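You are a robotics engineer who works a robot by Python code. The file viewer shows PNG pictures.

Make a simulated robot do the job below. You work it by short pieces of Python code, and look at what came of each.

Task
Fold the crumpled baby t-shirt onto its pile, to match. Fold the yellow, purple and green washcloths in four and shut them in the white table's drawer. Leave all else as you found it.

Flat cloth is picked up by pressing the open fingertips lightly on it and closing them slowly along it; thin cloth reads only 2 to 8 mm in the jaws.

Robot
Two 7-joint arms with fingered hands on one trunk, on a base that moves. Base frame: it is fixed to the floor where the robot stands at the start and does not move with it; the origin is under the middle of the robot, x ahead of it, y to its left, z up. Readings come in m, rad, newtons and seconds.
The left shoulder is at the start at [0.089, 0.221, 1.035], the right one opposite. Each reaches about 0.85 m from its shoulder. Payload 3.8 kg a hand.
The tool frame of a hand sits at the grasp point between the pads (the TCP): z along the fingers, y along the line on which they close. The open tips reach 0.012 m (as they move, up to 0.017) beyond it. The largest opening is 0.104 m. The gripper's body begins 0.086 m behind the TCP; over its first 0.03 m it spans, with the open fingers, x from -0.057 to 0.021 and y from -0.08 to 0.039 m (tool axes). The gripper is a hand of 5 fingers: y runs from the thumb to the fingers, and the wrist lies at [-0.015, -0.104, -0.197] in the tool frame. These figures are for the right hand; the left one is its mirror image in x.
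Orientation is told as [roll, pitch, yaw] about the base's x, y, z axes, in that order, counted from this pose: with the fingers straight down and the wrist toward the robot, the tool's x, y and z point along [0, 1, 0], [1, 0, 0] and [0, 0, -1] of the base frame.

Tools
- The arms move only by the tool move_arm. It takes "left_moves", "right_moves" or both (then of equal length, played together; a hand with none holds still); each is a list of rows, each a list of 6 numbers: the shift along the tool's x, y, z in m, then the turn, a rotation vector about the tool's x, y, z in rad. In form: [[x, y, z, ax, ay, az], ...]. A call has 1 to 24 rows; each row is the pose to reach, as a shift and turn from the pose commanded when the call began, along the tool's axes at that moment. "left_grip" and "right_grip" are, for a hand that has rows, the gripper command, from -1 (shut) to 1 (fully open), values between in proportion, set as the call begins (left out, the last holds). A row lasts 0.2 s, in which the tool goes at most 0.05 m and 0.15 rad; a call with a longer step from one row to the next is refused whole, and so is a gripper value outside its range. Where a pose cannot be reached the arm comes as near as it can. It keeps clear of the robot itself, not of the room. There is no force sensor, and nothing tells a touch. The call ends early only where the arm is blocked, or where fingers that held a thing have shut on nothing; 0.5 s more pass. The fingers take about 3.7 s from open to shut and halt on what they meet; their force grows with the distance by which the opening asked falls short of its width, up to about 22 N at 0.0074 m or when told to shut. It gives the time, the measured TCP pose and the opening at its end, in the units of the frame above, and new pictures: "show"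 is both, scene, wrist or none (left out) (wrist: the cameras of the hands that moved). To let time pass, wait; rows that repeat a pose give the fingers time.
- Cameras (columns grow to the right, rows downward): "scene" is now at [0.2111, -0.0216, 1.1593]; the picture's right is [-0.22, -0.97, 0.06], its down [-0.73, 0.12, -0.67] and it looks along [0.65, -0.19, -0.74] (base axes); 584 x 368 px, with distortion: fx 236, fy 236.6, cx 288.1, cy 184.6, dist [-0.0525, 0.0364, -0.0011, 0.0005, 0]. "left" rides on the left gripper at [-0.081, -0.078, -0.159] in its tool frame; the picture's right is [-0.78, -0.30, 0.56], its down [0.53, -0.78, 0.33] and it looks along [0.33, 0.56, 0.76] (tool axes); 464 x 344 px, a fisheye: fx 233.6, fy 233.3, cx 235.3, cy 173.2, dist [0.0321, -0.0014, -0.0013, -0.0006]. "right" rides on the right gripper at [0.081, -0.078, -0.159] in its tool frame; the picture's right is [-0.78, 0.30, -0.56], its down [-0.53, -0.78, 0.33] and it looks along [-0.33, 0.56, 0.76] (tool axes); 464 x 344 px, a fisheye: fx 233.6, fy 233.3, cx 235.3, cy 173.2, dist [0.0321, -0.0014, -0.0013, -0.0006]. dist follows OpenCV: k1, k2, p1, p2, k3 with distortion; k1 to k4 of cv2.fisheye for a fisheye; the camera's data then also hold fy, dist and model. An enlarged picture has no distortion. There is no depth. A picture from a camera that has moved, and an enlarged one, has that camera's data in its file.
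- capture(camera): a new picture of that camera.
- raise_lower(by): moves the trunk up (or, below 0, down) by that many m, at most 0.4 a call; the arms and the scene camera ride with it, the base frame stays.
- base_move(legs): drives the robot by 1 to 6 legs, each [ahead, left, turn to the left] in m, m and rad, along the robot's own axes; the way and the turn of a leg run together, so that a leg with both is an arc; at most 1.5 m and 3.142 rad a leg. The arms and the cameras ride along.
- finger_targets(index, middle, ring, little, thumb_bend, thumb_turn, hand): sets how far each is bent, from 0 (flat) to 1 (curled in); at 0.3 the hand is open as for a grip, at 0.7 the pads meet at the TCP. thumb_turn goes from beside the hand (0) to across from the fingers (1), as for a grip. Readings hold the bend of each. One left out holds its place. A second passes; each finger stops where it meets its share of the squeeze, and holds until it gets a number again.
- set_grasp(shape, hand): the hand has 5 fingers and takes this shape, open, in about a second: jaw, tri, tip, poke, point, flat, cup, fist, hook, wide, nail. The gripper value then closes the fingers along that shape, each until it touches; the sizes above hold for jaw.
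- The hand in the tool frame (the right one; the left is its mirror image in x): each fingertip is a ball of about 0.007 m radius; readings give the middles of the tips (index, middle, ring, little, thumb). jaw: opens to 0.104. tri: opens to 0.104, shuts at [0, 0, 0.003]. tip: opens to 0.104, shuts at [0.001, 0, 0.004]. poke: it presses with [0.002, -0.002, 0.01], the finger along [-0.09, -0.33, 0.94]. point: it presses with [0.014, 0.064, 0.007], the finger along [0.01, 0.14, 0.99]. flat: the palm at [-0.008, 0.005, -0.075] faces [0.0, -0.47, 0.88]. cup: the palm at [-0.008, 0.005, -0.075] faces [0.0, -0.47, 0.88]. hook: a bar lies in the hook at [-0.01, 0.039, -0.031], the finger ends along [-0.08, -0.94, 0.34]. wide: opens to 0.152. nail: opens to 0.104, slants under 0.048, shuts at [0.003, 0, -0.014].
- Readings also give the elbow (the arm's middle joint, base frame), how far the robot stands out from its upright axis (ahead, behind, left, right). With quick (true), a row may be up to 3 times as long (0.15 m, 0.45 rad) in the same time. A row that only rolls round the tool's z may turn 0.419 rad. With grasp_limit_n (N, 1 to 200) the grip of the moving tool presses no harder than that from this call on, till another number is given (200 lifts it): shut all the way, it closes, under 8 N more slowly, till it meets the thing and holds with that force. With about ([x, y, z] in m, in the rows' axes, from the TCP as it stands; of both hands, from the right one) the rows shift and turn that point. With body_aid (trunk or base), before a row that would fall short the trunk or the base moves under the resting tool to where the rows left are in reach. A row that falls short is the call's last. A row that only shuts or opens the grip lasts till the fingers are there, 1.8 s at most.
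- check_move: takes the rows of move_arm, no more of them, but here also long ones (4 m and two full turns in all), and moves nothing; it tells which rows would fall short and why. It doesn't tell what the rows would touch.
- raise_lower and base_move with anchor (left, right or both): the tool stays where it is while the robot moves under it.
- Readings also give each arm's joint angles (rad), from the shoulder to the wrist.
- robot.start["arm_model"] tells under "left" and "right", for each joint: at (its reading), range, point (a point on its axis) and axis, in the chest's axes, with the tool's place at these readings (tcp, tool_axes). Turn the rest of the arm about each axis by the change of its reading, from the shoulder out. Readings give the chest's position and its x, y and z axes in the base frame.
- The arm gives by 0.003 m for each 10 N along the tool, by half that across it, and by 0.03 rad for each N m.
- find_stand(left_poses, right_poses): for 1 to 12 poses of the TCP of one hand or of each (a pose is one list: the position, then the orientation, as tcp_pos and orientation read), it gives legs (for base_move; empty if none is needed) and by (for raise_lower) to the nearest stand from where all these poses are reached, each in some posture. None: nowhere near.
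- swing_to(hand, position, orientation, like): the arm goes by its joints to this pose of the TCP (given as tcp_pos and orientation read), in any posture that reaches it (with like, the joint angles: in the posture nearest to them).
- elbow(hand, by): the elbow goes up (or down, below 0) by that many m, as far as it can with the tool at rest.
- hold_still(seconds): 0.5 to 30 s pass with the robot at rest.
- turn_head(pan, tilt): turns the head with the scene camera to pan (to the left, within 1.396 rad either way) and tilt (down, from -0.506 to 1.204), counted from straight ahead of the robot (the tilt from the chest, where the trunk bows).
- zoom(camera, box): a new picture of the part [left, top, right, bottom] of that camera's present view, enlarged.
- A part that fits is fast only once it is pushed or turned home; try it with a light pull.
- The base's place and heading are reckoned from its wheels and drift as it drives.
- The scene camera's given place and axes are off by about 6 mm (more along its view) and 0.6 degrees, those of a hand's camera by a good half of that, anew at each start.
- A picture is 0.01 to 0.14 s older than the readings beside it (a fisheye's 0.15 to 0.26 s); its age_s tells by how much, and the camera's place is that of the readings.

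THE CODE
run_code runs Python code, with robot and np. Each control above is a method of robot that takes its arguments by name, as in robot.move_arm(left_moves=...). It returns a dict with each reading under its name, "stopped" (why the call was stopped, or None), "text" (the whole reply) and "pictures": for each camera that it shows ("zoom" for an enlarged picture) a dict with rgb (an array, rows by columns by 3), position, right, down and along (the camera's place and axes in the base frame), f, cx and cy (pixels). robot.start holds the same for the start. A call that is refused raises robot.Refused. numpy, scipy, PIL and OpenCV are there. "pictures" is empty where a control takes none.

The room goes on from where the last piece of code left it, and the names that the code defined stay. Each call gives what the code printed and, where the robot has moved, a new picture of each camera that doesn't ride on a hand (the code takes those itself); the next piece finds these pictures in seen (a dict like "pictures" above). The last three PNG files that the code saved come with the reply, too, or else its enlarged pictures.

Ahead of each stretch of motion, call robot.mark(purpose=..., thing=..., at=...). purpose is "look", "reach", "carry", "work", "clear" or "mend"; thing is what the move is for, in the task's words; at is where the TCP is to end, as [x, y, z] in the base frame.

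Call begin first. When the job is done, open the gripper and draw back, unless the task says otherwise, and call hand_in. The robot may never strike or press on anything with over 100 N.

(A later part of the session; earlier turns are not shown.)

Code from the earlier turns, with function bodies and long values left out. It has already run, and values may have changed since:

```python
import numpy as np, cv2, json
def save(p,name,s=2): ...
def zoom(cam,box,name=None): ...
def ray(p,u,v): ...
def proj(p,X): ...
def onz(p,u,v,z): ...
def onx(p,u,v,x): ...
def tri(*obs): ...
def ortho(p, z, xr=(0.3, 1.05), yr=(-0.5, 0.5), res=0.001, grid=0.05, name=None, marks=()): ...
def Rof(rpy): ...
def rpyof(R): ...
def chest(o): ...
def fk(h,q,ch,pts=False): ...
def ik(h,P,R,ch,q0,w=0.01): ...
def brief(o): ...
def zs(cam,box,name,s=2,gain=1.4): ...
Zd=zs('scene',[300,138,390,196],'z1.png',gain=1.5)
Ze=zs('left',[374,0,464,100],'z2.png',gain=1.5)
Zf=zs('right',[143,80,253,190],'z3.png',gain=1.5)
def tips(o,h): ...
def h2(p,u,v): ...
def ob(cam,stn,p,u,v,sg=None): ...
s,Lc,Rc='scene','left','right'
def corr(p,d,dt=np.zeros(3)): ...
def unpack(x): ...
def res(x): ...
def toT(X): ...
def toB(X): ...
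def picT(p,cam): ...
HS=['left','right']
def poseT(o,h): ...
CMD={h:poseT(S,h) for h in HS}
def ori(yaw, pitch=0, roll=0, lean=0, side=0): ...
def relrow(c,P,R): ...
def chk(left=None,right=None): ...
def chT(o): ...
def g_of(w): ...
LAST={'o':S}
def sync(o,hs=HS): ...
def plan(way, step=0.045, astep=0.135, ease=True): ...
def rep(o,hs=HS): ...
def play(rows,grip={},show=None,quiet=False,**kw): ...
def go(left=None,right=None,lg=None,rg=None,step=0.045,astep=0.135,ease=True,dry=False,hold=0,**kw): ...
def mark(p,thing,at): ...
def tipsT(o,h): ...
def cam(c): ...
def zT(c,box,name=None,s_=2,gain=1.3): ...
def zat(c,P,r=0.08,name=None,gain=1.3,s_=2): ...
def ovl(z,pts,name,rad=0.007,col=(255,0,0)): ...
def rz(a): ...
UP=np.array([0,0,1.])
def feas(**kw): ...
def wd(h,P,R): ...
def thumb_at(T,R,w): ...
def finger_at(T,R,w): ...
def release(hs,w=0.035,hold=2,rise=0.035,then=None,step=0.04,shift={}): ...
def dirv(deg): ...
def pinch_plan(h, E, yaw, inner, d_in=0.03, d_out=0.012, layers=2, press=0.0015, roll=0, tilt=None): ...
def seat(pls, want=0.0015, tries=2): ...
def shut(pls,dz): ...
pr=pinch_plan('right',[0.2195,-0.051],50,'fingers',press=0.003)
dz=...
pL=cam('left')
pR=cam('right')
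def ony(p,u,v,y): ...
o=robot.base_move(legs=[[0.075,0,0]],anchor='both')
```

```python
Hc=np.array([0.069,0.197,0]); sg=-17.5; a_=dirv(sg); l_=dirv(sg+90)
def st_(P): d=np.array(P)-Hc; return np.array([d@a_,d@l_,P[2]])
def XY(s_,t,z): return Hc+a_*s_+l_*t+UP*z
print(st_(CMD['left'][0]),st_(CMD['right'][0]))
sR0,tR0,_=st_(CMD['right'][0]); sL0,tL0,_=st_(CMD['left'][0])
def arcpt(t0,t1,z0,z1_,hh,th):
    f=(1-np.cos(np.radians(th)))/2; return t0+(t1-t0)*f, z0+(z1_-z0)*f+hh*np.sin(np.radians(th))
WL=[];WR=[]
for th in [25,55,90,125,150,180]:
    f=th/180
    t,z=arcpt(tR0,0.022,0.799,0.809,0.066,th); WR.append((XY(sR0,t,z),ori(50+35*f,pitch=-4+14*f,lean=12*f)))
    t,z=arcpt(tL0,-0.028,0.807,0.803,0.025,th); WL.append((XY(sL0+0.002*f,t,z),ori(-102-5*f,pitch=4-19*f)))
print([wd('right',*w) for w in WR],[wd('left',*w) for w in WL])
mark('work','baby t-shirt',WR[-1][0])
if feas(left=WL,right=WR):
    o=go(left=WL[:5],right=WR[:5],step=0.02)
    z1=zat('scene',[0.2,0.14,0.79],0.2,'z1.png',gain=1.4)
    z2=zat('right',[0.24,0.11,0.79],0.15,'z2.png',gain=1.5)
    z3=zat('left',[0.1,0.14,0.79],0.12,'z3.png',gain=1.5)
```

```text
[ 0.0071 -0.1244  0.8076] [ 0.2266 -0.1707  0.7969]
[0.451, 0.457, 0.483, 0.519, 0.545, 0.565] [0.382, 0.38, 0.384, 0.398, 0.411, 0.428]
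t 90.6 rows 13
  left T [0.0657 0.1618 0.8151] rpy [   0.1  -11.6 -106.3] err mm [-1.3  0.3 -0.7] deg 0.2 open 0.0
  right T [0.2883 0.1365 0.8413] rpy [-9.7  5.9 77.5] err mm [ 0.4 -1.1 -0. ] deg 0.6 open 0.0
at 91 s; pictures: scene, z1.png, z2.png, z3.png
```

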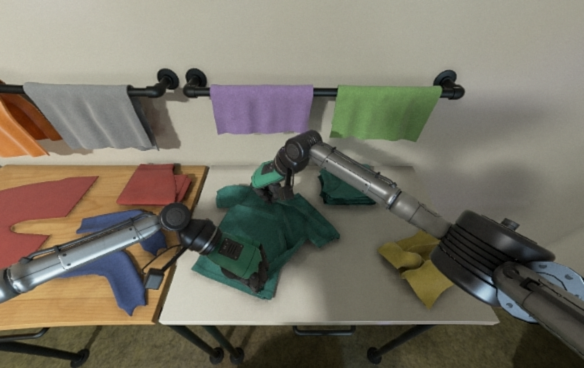

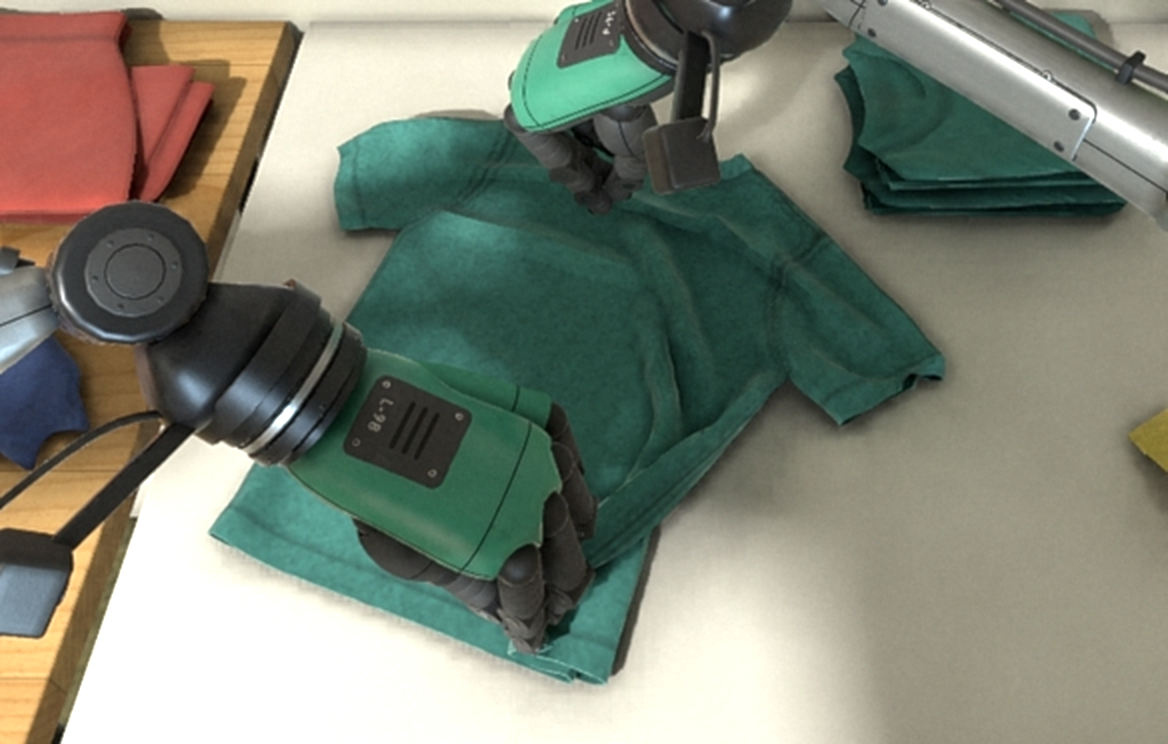

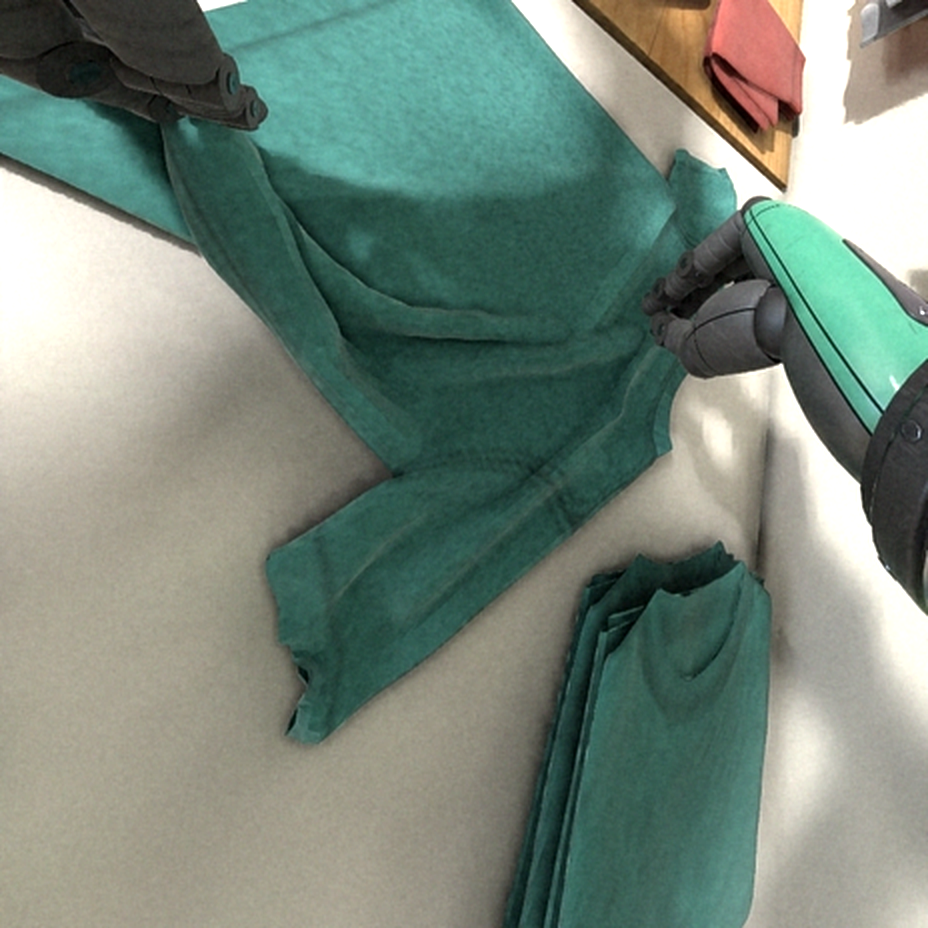

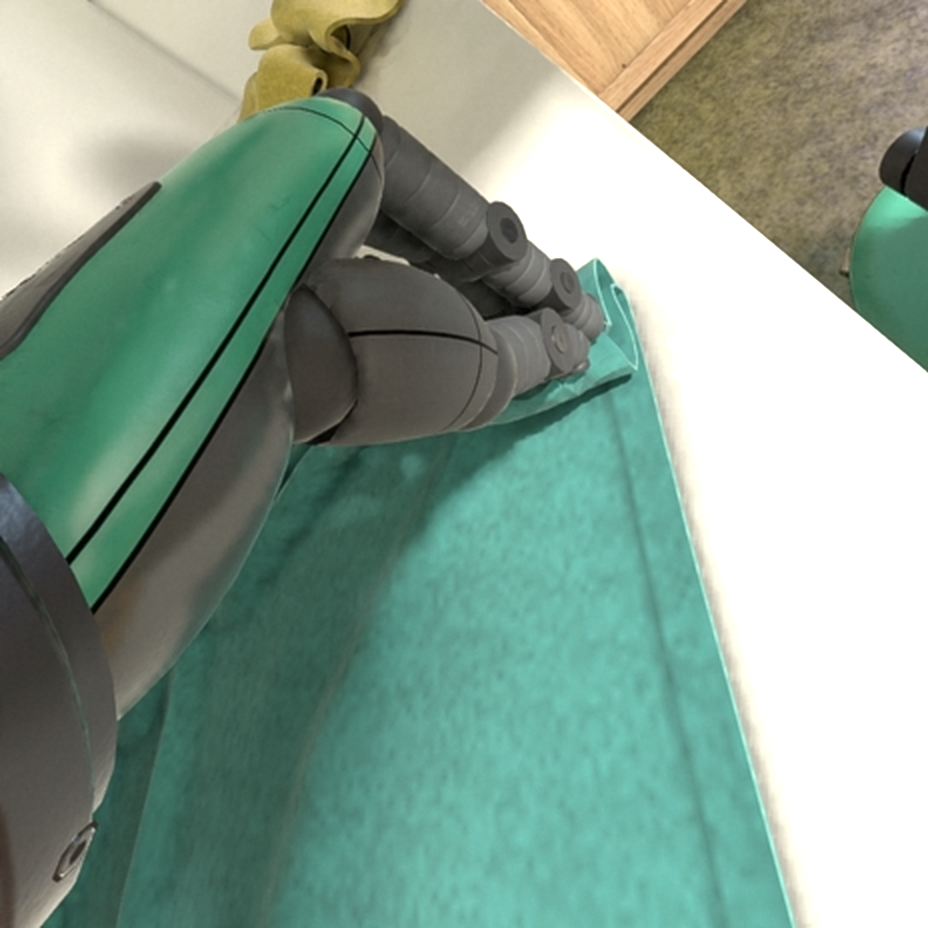

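```python
print('hem L',onz(z1,210,533,0.786),'cuff',onz(z1,944,375,0.787),onz(z1,838,424,0.787),'fold',st_(onz(z1,605,684,0.79)))
WL=[(XY(sL0,-0.07,0.828),ori(-104,pitch=-4)),(XY(sL0-0.002,-0.11,0.818),ori(-103,pitch=2)),(XY(sL0-0.004,-0.135,0.804),ori(-103,pitch=4))]
WR=[([0.27,0.05,0.86],ori(65)),([0.24,-0.02,0.85],ori(55)),([0.222,-0.04,0.83],ori(50))]
mark('mend','baby t-shirt',WR[-1][0])
if feas(left=WL,right=WR):
    o=go(left=WL,right=WR,rg=0.035,step=0.025)
    z1=zat('scene',[0.2,0.14,0.79],0.2,'z1.png',gain=1.4)
    _=ortho(z1,0.788,xr=(0.0,0.46),yr=(-0.14,0.38),res=0.0005,grid=0.02,name='o0.png')
    z2=zat('right',[0.22,-0.03,0.79],0.07,'z2.png',gain=1.5)
```

```text
hem L [0.1125 0.3205 0.786 ] cuff [ 0.1996 -0.0498  0.787 ] [0.1705 0.0101 0.787 ] fold [-0.0042 -0.0768  0.79  ]
t 93.1 rows 10
  left T [0.0307 0.0673 0.8033] rpy [   0.2    3.8 -103.1] err mm [-0.7  0.  -0.7] deg 0.3 open 0.0
  right T [ 0.2221 -0.0399  0.8305] rpy [-0.2 -0.2 50.1] err mm [0.1 0.1 0.5] deg 0.3 open 0.0337
at 93 s; pictures: scene, z1.png, o0.png, z2.png
```

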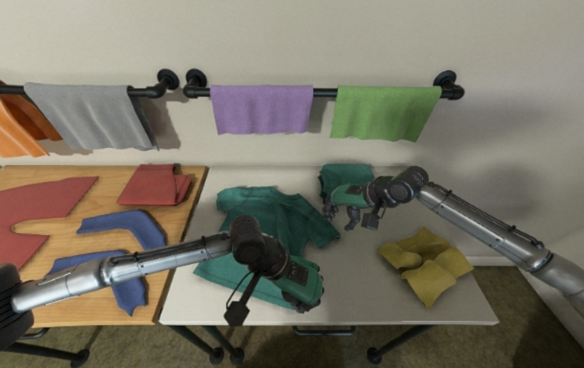

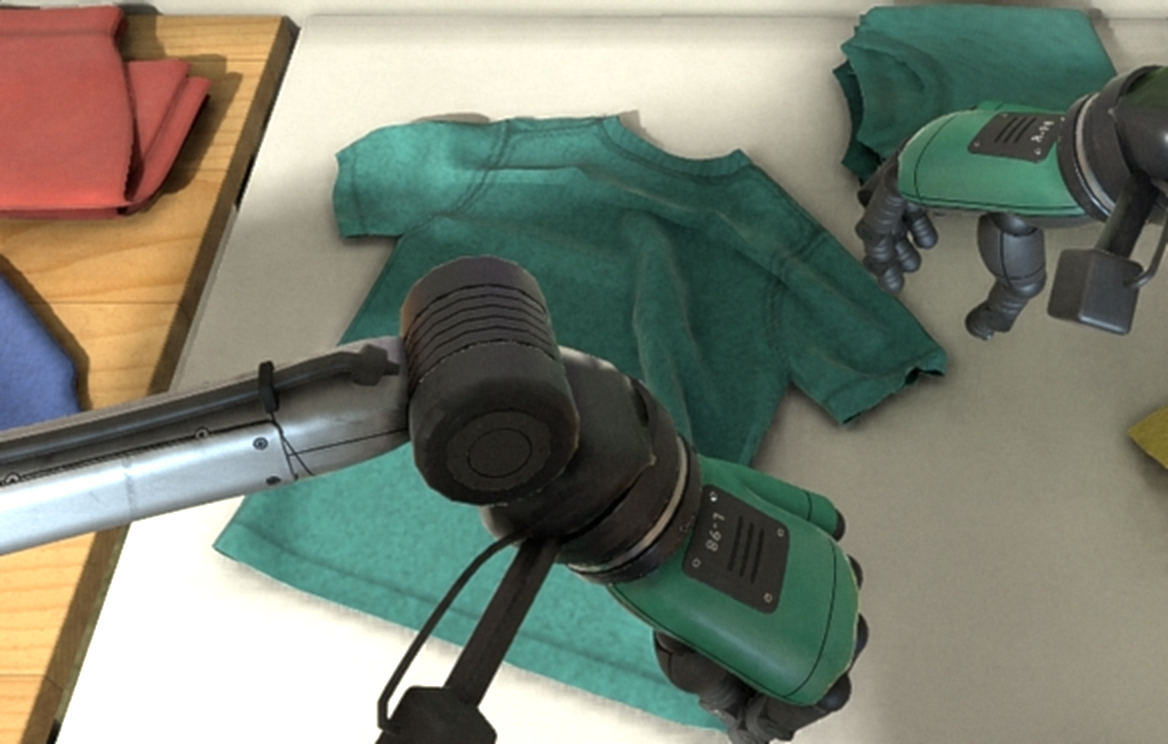

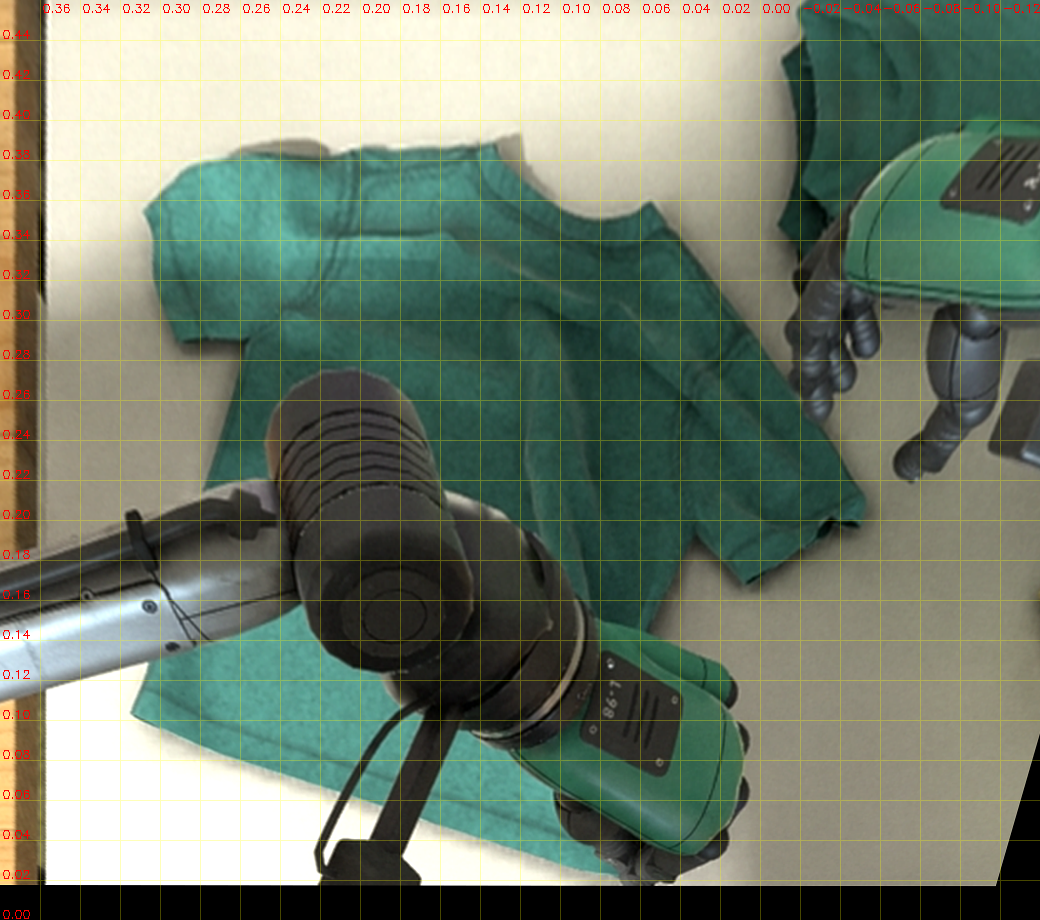

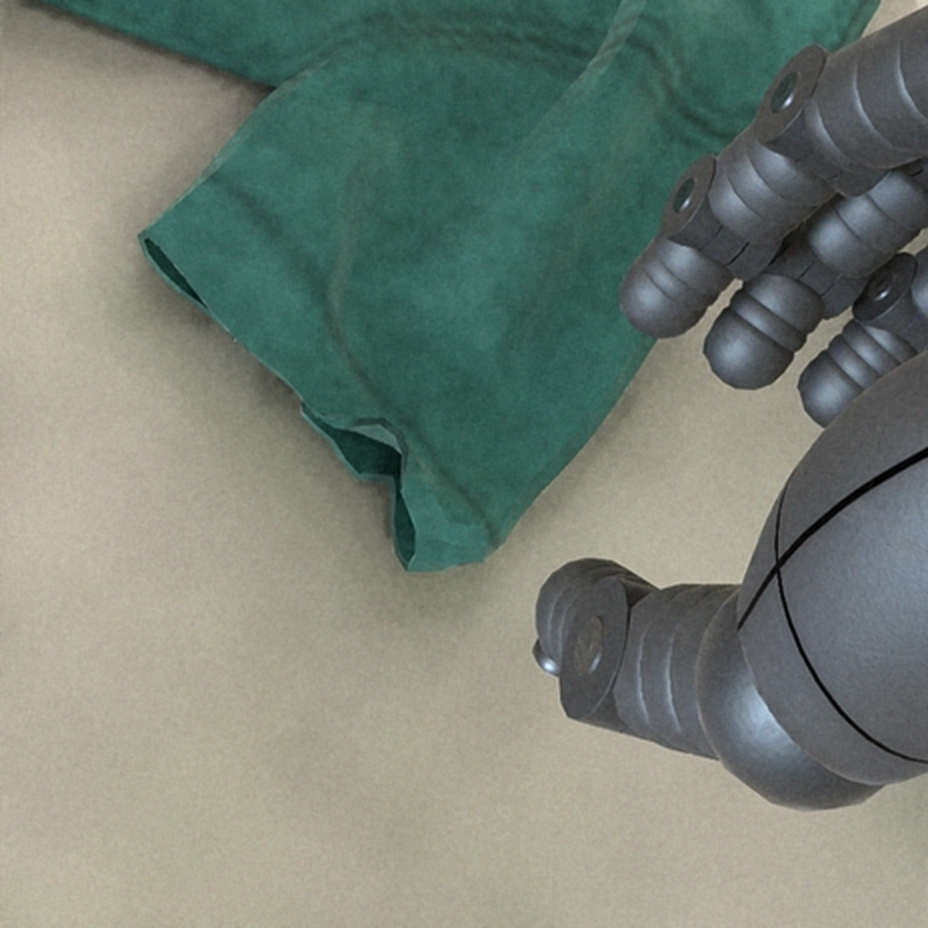

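```python
print(onz(z2,410,571,0.788),onz(z2,140,238,0.788),onz(z2,490,558,0.788))
pr=pinch_plan('right',[0.198,-0.043],60,'fingers',d_in=0.043,d_out=0.008,press=0.0035,tilt=2.5)
WR=[(pr['start']+UP*0.018,pr['R']),(pr['start'],pr['R'])]
mark('reach','baby t-shirt',pr['start'])
if feas(right=WR):
    o=go(right=WR,rg=pr['w'],step=0.015); print(tipsT(o,'right'))
    dz=seat({'right':pr},want=0.0025)
    z2=zat('right',pr['start'],0.06,'z2.png',gain=1.5)
    o=shut({'right':pr},dz)
    z3=zat('right',pr['start'],0.06,'z3.png',gain=1.5)
```

```text
[ 0.1996 -0.0483  0.788 ] [0.1697 0.0104 0.788 ] [ 0.2134 -0.0499  0.788 ]
t 94.4 rows 4
  right T [ 0.2066 -0.0278  0.7969] rpy [ 0.1 -2.2 59.8] err mm [-0.   0.2  1.3] deg 0.4 open 0.0343
[[ 0.2146 -0.0034  0.7939]
 [ 0.2291 -0.0115  0.7938]
 [ 0.2442 -0.0199  0.7983]
 [ 0.2567 -0.0264  0.8097]
 [ 0.1934 -0.0503  0.7931]]
touch mm {'right': np.float64(1.3)} shift {'right': np.float64(-1.2)}
t 96.6 rows 9
  right T [ 0.2157 -0.0127  0.7972] rpy [ 0.  -2.4 59.8] err mm [-0.  -0.3  2. ] deg 0.3 open 0.0
right [ 0.006   0.002   0.0032 -0.0118  0.0013  0.0047  0.     -0.0092  0.0039]
at 97 s; pictures: scene, z2.png, z3.png
```

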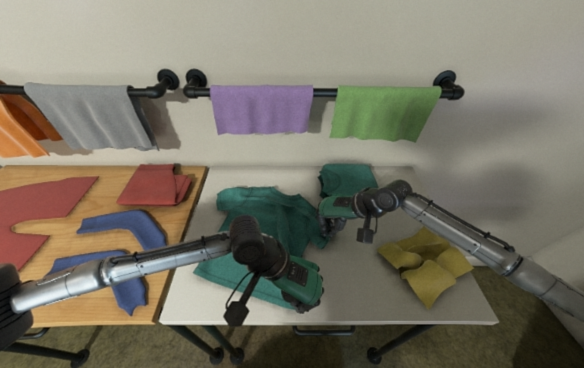

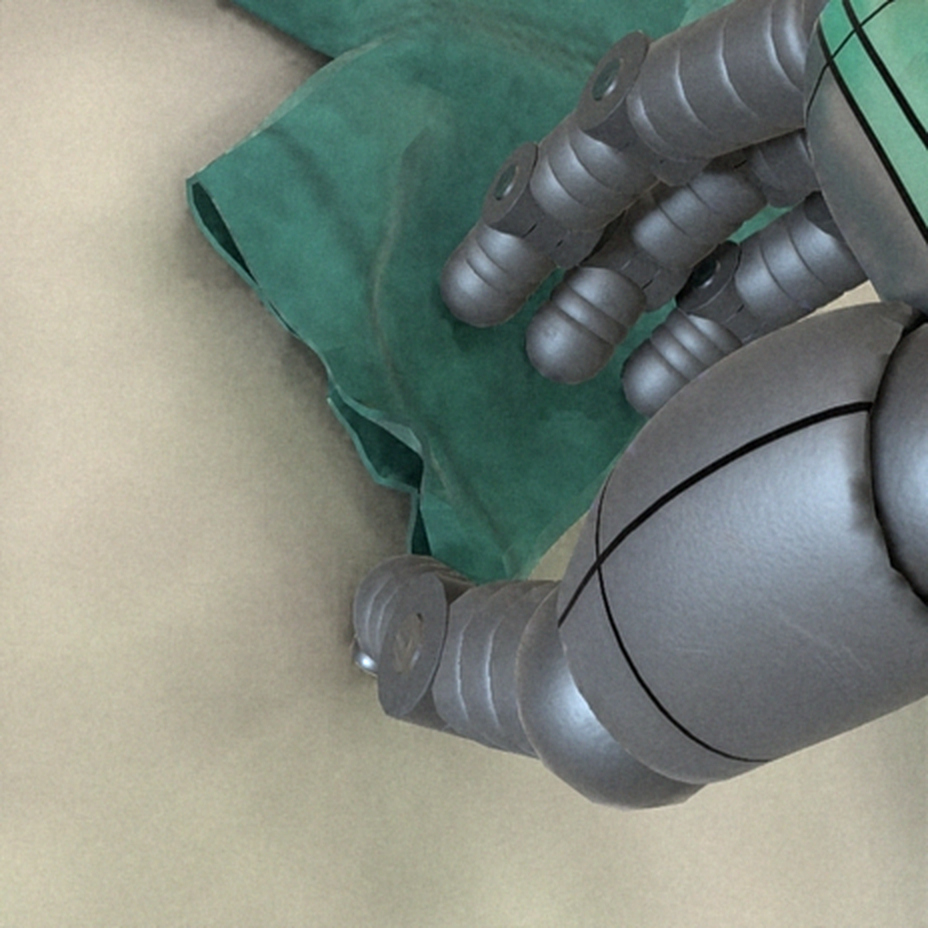

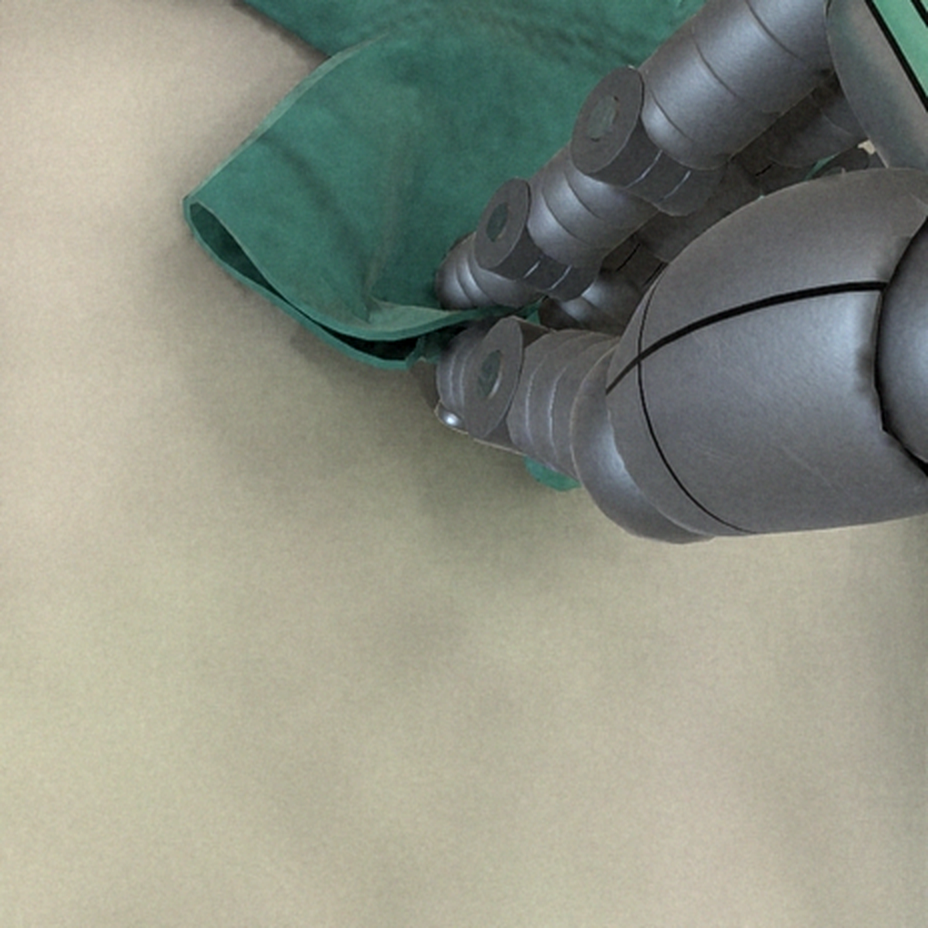

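```python
P,R=CMD['right']
mark('work','baby t-shirt',[0.226,-0.047,0.812])
o=go(right=[(P+np.array([0.002,-0.006,0.012]),R),([0.226,-0.047,0.812],R)],step=0.015); print(o['right_fingertips'])
z1=zat('scene',[0.2,0.14,0.79],0.2,'z1.png',gain=1.4)
_=ortho(z1,0.788,xr=(0.0,0.46),yr=(-0.14,0.38),res=0.0005,grid=0.02,name='o0.png')
z2=zat('right',[0.2,0.05,0.79],0.16,'z2.png',gain=1.5)
```

```text
t 98.0 rows 4
  right T [ 0.2252 -0.047   0.8123] rpy [ 0.1 -2.3 59.8] err mm [-0.8  0.   0.3] deg 0.3 open 0.0
[[0.0068, 0.0033, 0.0035], [-0.0114, 0.0027, 0.0046], [-0.0276, -0.0001, -0.0003], [-0.0419, 0.0018, -0.0124], [-0.0003, -0.0085, 0.003]]
at 98 s; pictures: scene, z1.png, o0.png, z2.png
```

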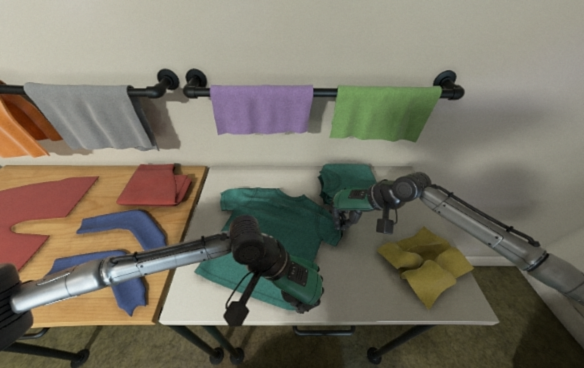

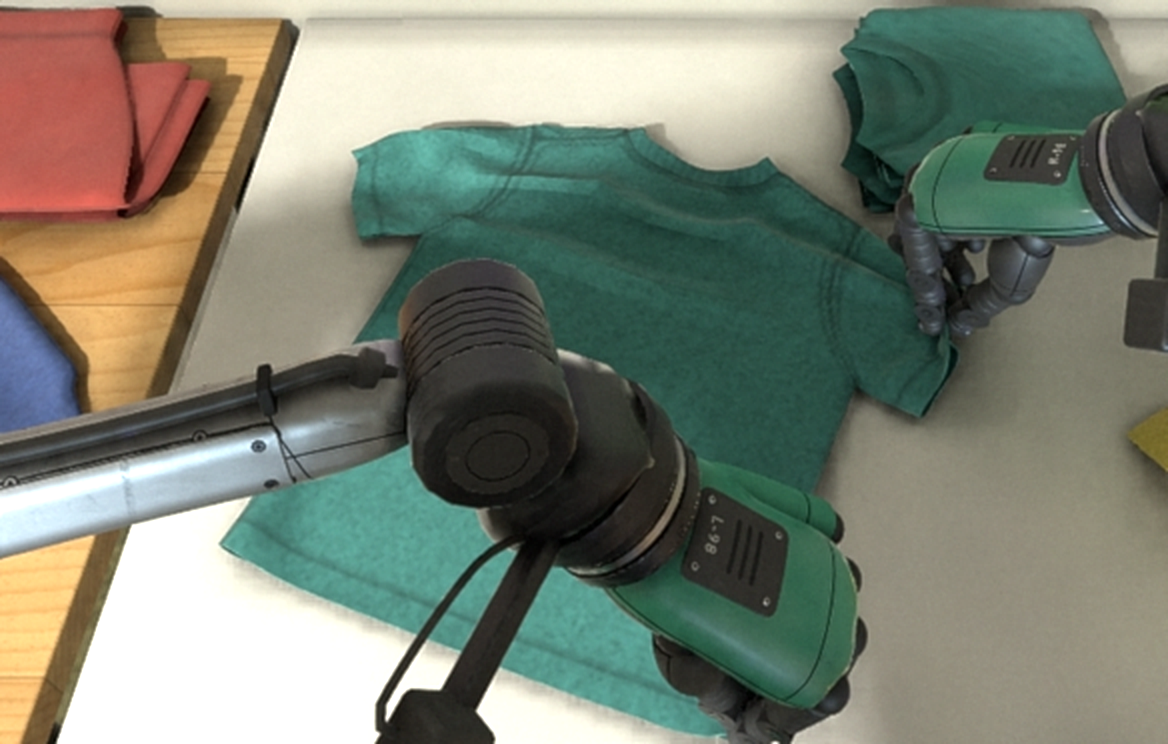

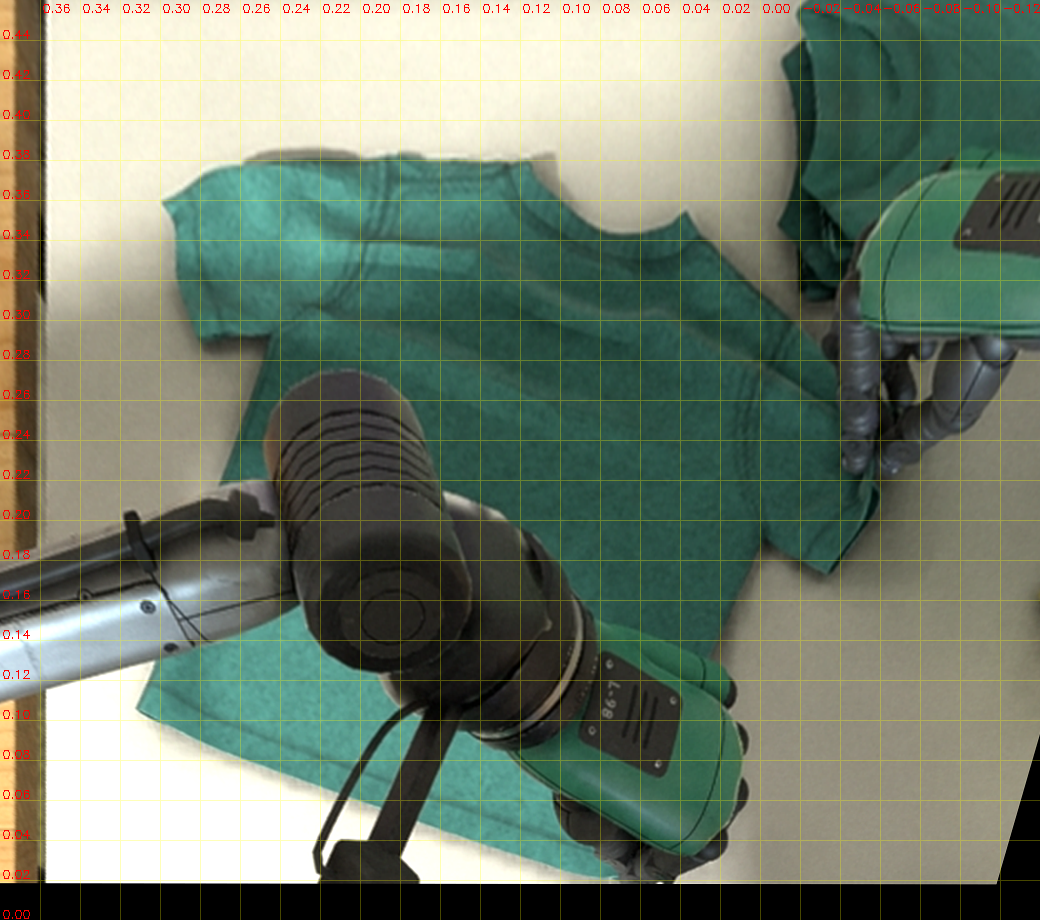

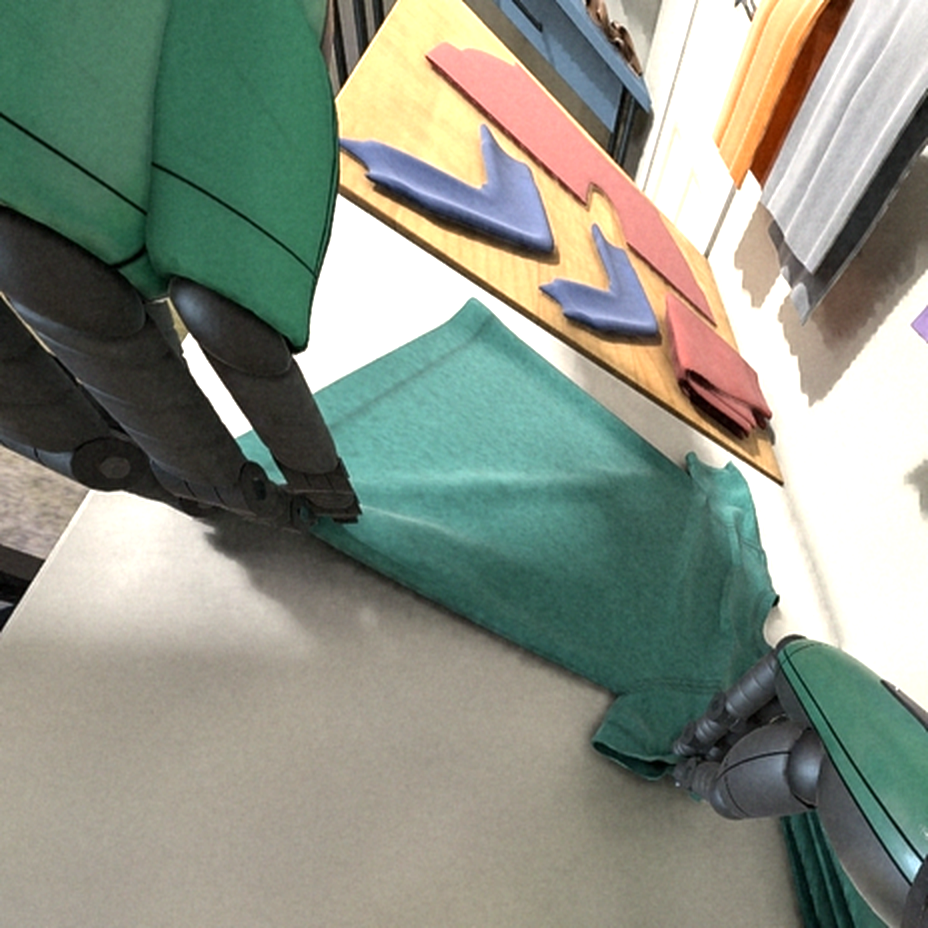

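```python
Hc=np.array([0.061,0.189,0]); sg=-20.3; a_=dirv(sg); l_=dirv(sg+90)
sR0,tR0,_=st_(CMD['right'][0]); sL0,tL0,_=st_(CMD['left'][0]); print(sR0,tR0,sL0,tL0)
WL=[];WR=[]
for th,f,(tr,zr_),(tl,zl_) in zip([35,65,95,125,155,180],[0.1,0.3,0.5,0.7,0.9,1],
      [(-0.149,0.842),(-0.114,0.870),(-0.066,0.879),(-0.022,0.864),(0.005,0.832),(0.012,0.810)],
      [(-0.117,0.818),(-0.098,0.833),(-0.070,0.838),(-0.045,0.830),(-0.030,0.814),(-0.027,0.802)]):
    WR.append((XY(sR0,tr,zr_),ori(60+20*f,pitch=-2+27*f,lean=12*f)))
    WL.append((XY(sL0,tl,zl_),ori(-103-7*f,pitch=4-36*f)))
print([wd('right',*w) for w in WR],[wd('left',*w) for w in WL])
mark('work','baby t-shirt',WR[-1][0])
if feas(left=WL,right=WR):
    o=go(left=WL,right=WR,step=0.02)
    z1=zat('scene',[0.2,0.14,0.79],0.2,'z1.png',gain=1.4)
    z2=zat('right',[0.24,0.08,0.79],0.13,'z2.png',gain=1.5)
    z3=zat('left',[0.08,0.14,0.79],0.08,'z3.png',gain=1.5)
```

```text
0.2366284879822515 -0.16409740605882064 0.014433398953126434 -0.12440807593803799
[0.457, 0.466, 0.491, 0.526, 0.556, 0.57] [0.382, 0.382, 0.395, 0.421, 0.455, 0.474]
t 101.3 rows 14
  left T [0.0645 0.159  0.8021] rpy [   0.2  -31.9 -110.2] err mm [-0.7  0.3  0.1] deg 0.2 open 0.0
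  right T [0.2869 0.118  0.8102] rpy [-13.1  22.6  74.5] err mm [-0.1 -0.2  0.2] deg 0.4 open 0.0
at 101 s; pictures: scene, z1.png, z2.png, z3.png
```

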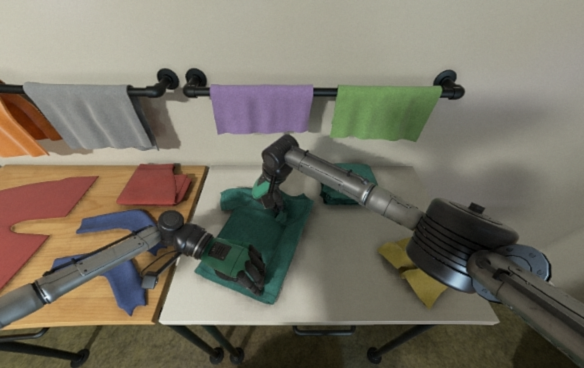

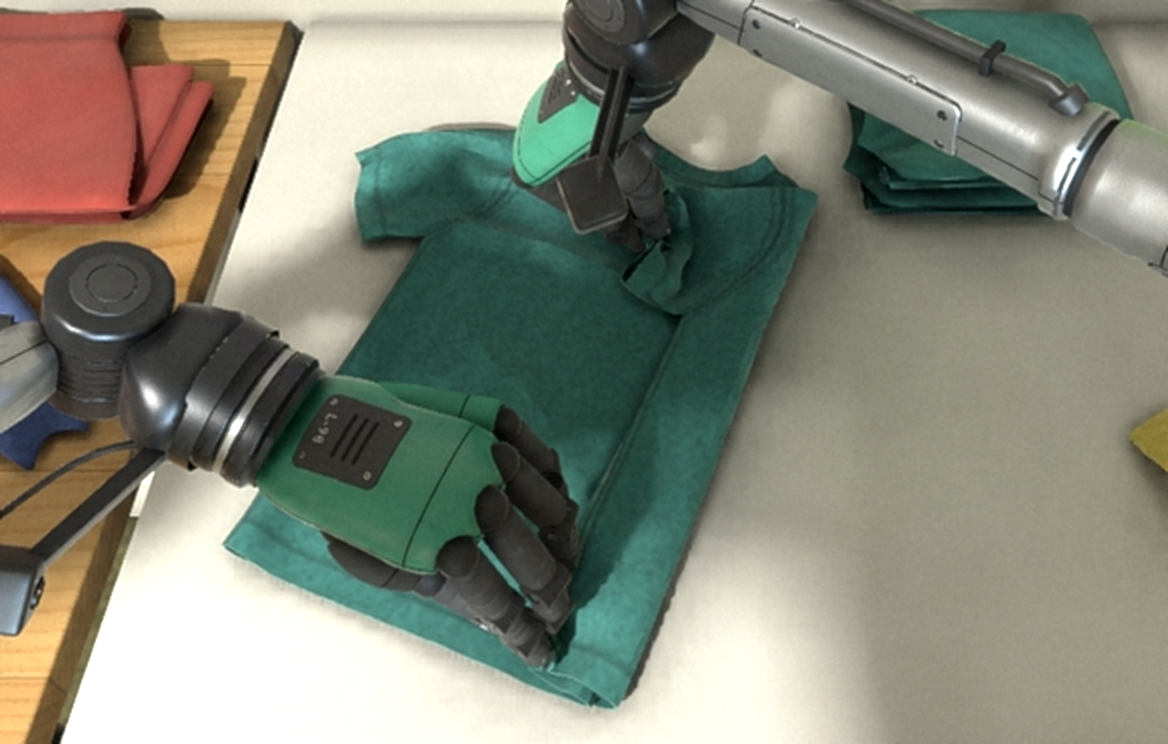

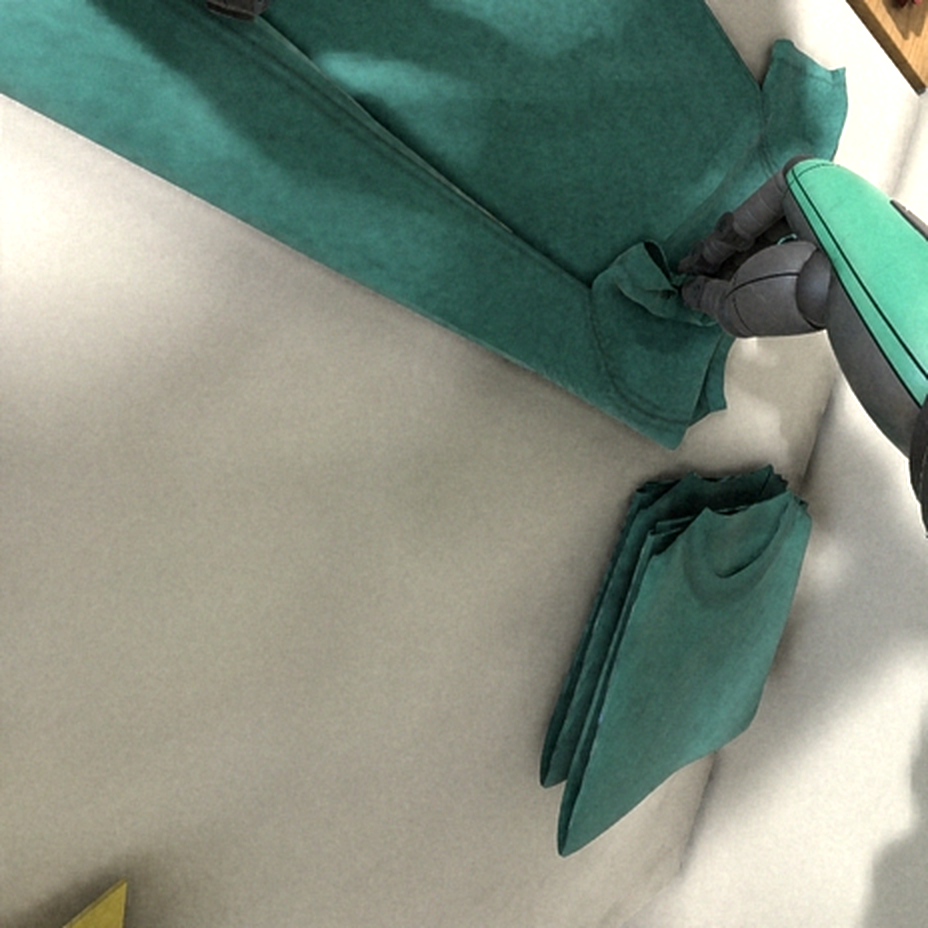

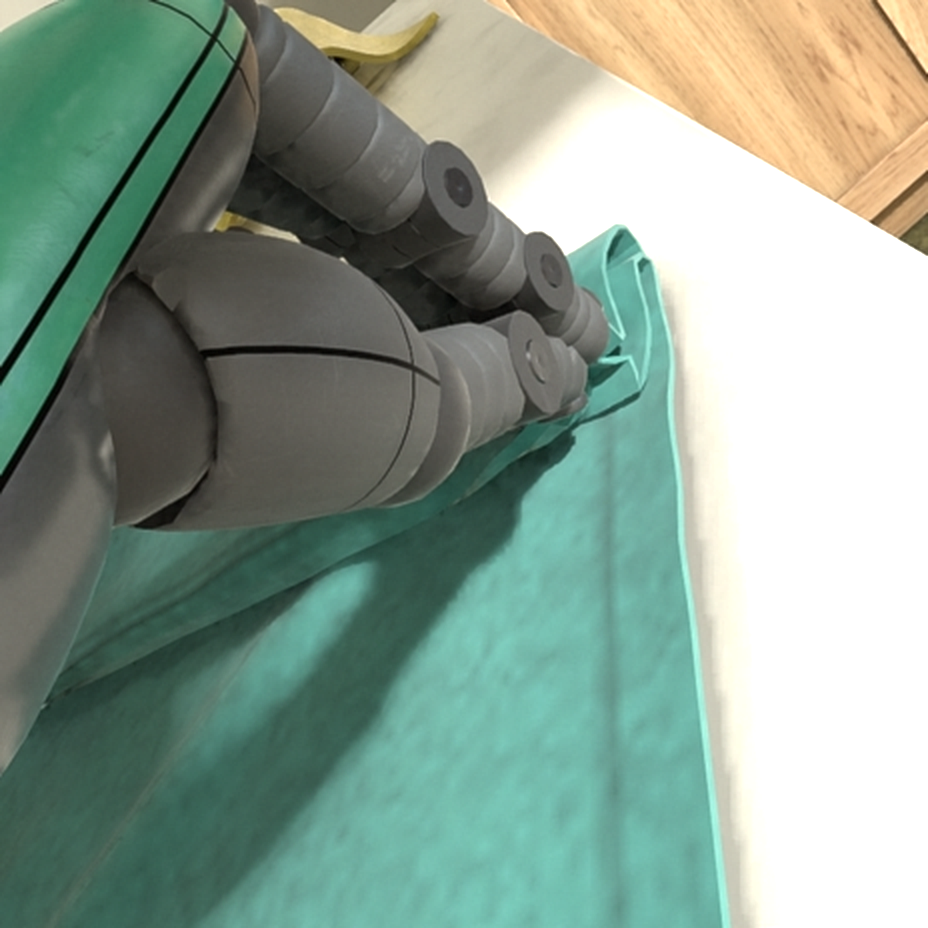

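```python
for n,(u,v) in dict(hemfold=(617,706),mid=(722,440),shfold=(817,195),hemL=(225,545),armL=(424,236),tipR=(766,156),edge=(680,316),edge2=(590,505)).items(): print(n,st_(onz(z1,u,v,0.790)))
print('sh',st_(tri((z1,817,195),(z2,677,448))[0]),'tipR',st_(tri((z1,766,156),(z2,725,409))[0]),'hem',st_(tri((z1,617,706),(z3,622,226))[0]))
# pile size
tZd=picT(Zd,s); tZe=picT(Ze,Lc); tZf=picT(Zf,Rc)
print('pile near right',tri((tZd,955,518),(tZe,833,560),(tZf,692,788)),'far right',tri((tZd,812,165),(tZe,512,525),(tZf,820,425)),'far left',tri((tZd,300,158),(tZf,430,121)),'near left',tri((tZd,368,538),(tZf,190,482)))
```

```text
hemfold [-0.0023 -0.0751  0.79  ]
mid [ 0.1335 -0.0766  0.79  ]
shfold [ 0.3083 -0.0775  0.79  ]
hemL [-0.001   0.1286  0.79  ]
armL [0.1969 0.1317 0.79  ]
tipR [ 0.328  -0.0386  0.79  ]
edge [ 0.1968 -0.0299  0.79  ]
edge2 [ 0.078  -0.0272  0.79  ]
sh [ 0.3113 -0.0762  0.7909] tipR [ 0.3212 -0.0396  0.8   ] hem [-0.0021 -0.075   0.7893]
pile near right (array([ 0.3237, -0.1852,  0.8135]), array([0.0011, 0.0017, 0.0007])) far right (array([ 0.456 , -0.177 ,  0.8192]), array([0.0012, 0.0001, 0.0012])) far left (array([ 0.4503, -0.0354,  0.825 ]), array([0.0002, 0.0002])) near left (array([ 0.3138, -0.0382,  0.8154]), array([0.0008, 0.0008]))
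at 101 s; pictures: none, as the robot has not moved
```

```python
def letgo(spec,w=0.028,pre=None,then=None,step=0.04,back=0.015,rise=0.04,grip=None):
    # spec: {hand:(anchored side, direction to withdraw)}; opens with that side standing still, then withdraws
    if pre: go(**pre,step=0.01,quiet=True)
    rows={}; CM=dict(CMD)
    for h,(side,d) in spec.items():
        P,R=CMD[h]; sgn={'thumb':1,'fingers':-1,'none':0}[side]; y=R[:,1]*sgn; d=np.array(d,float)
        r_=[(P+y*min(w,0.0056*i)/2,R) for i in range(1,5)]; Q=P+y*w/2
        r_+=[(Q+d*back*0.5+UP*0.003,R),(Q+d*back+UP*0.012,R),(Q+d*back*1.3+UP*rise,R)]
        rows[h]=r_; CMD[h]=r_[-1]
    if then:
        for h in then:
            if h not in rows: rows[h]=[CMD[h]]*7
        r2=plan(then,step,ease=False); n=len(r2[list(r2)[0]])
        for h in rows: rows[h]+= r2[h] if h in r2 else [rows[h][-1]]*n
    CMD.update(CM)
    return play(rows,{h:(grip or w) for h in spec})
pre={h:[(CMD[h][0]+l_*0.013+UP*(0.001 if h=='left' else -0.002),CMD[h][1])] for h in HS}
go(**pre,step=0.01)
mark('clear','baby t-shirt',CMD['left'][0]+UP*0.04)
o=letgo({'left':('thumb',l_),'right':('fingers',l_)},grip=0.036)
z1=zat('scene',[0.2,0.14,0.79],0.2,'z1.png',gain=1.4)
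z2=zat('right',[0.24,0.12,0.79],0.13,'z2.png',gain=1.5)
z3=zat('left',[0.08,0.16,0.79],0.08,'z3.png',gain=1.5)
```

```text
t 102.3 rows 2
  left T [0.0686 0.1712 0.8022] rpy [   0.2  -31.9 -110.2] err mm [-1.1  0.3 -0.8] deg 0.2 open 0.0
  right T [0.2923 0.1293 0.8084] rpy [-13.   22.6  74.5] err mm [ 0.7 -1.1  0.4] deg 0.4 open 0.0
t 104.2 rows 7
  left T [0.0714 0.1781 0.8505] rpy [   0.3  -31.8 -110.2] err mm [-1.   0.1  0.1] deg 0.3 open 0.036
  right T [0.2952 0.1356 0.8537] rpy [-13.1  22.6  74.5] err mm [ 0.2 -0.6  0.4] deg 0.4 open 0.0367
at 104 s; pictures: scene, z1.png, z2.png, z3.png
```

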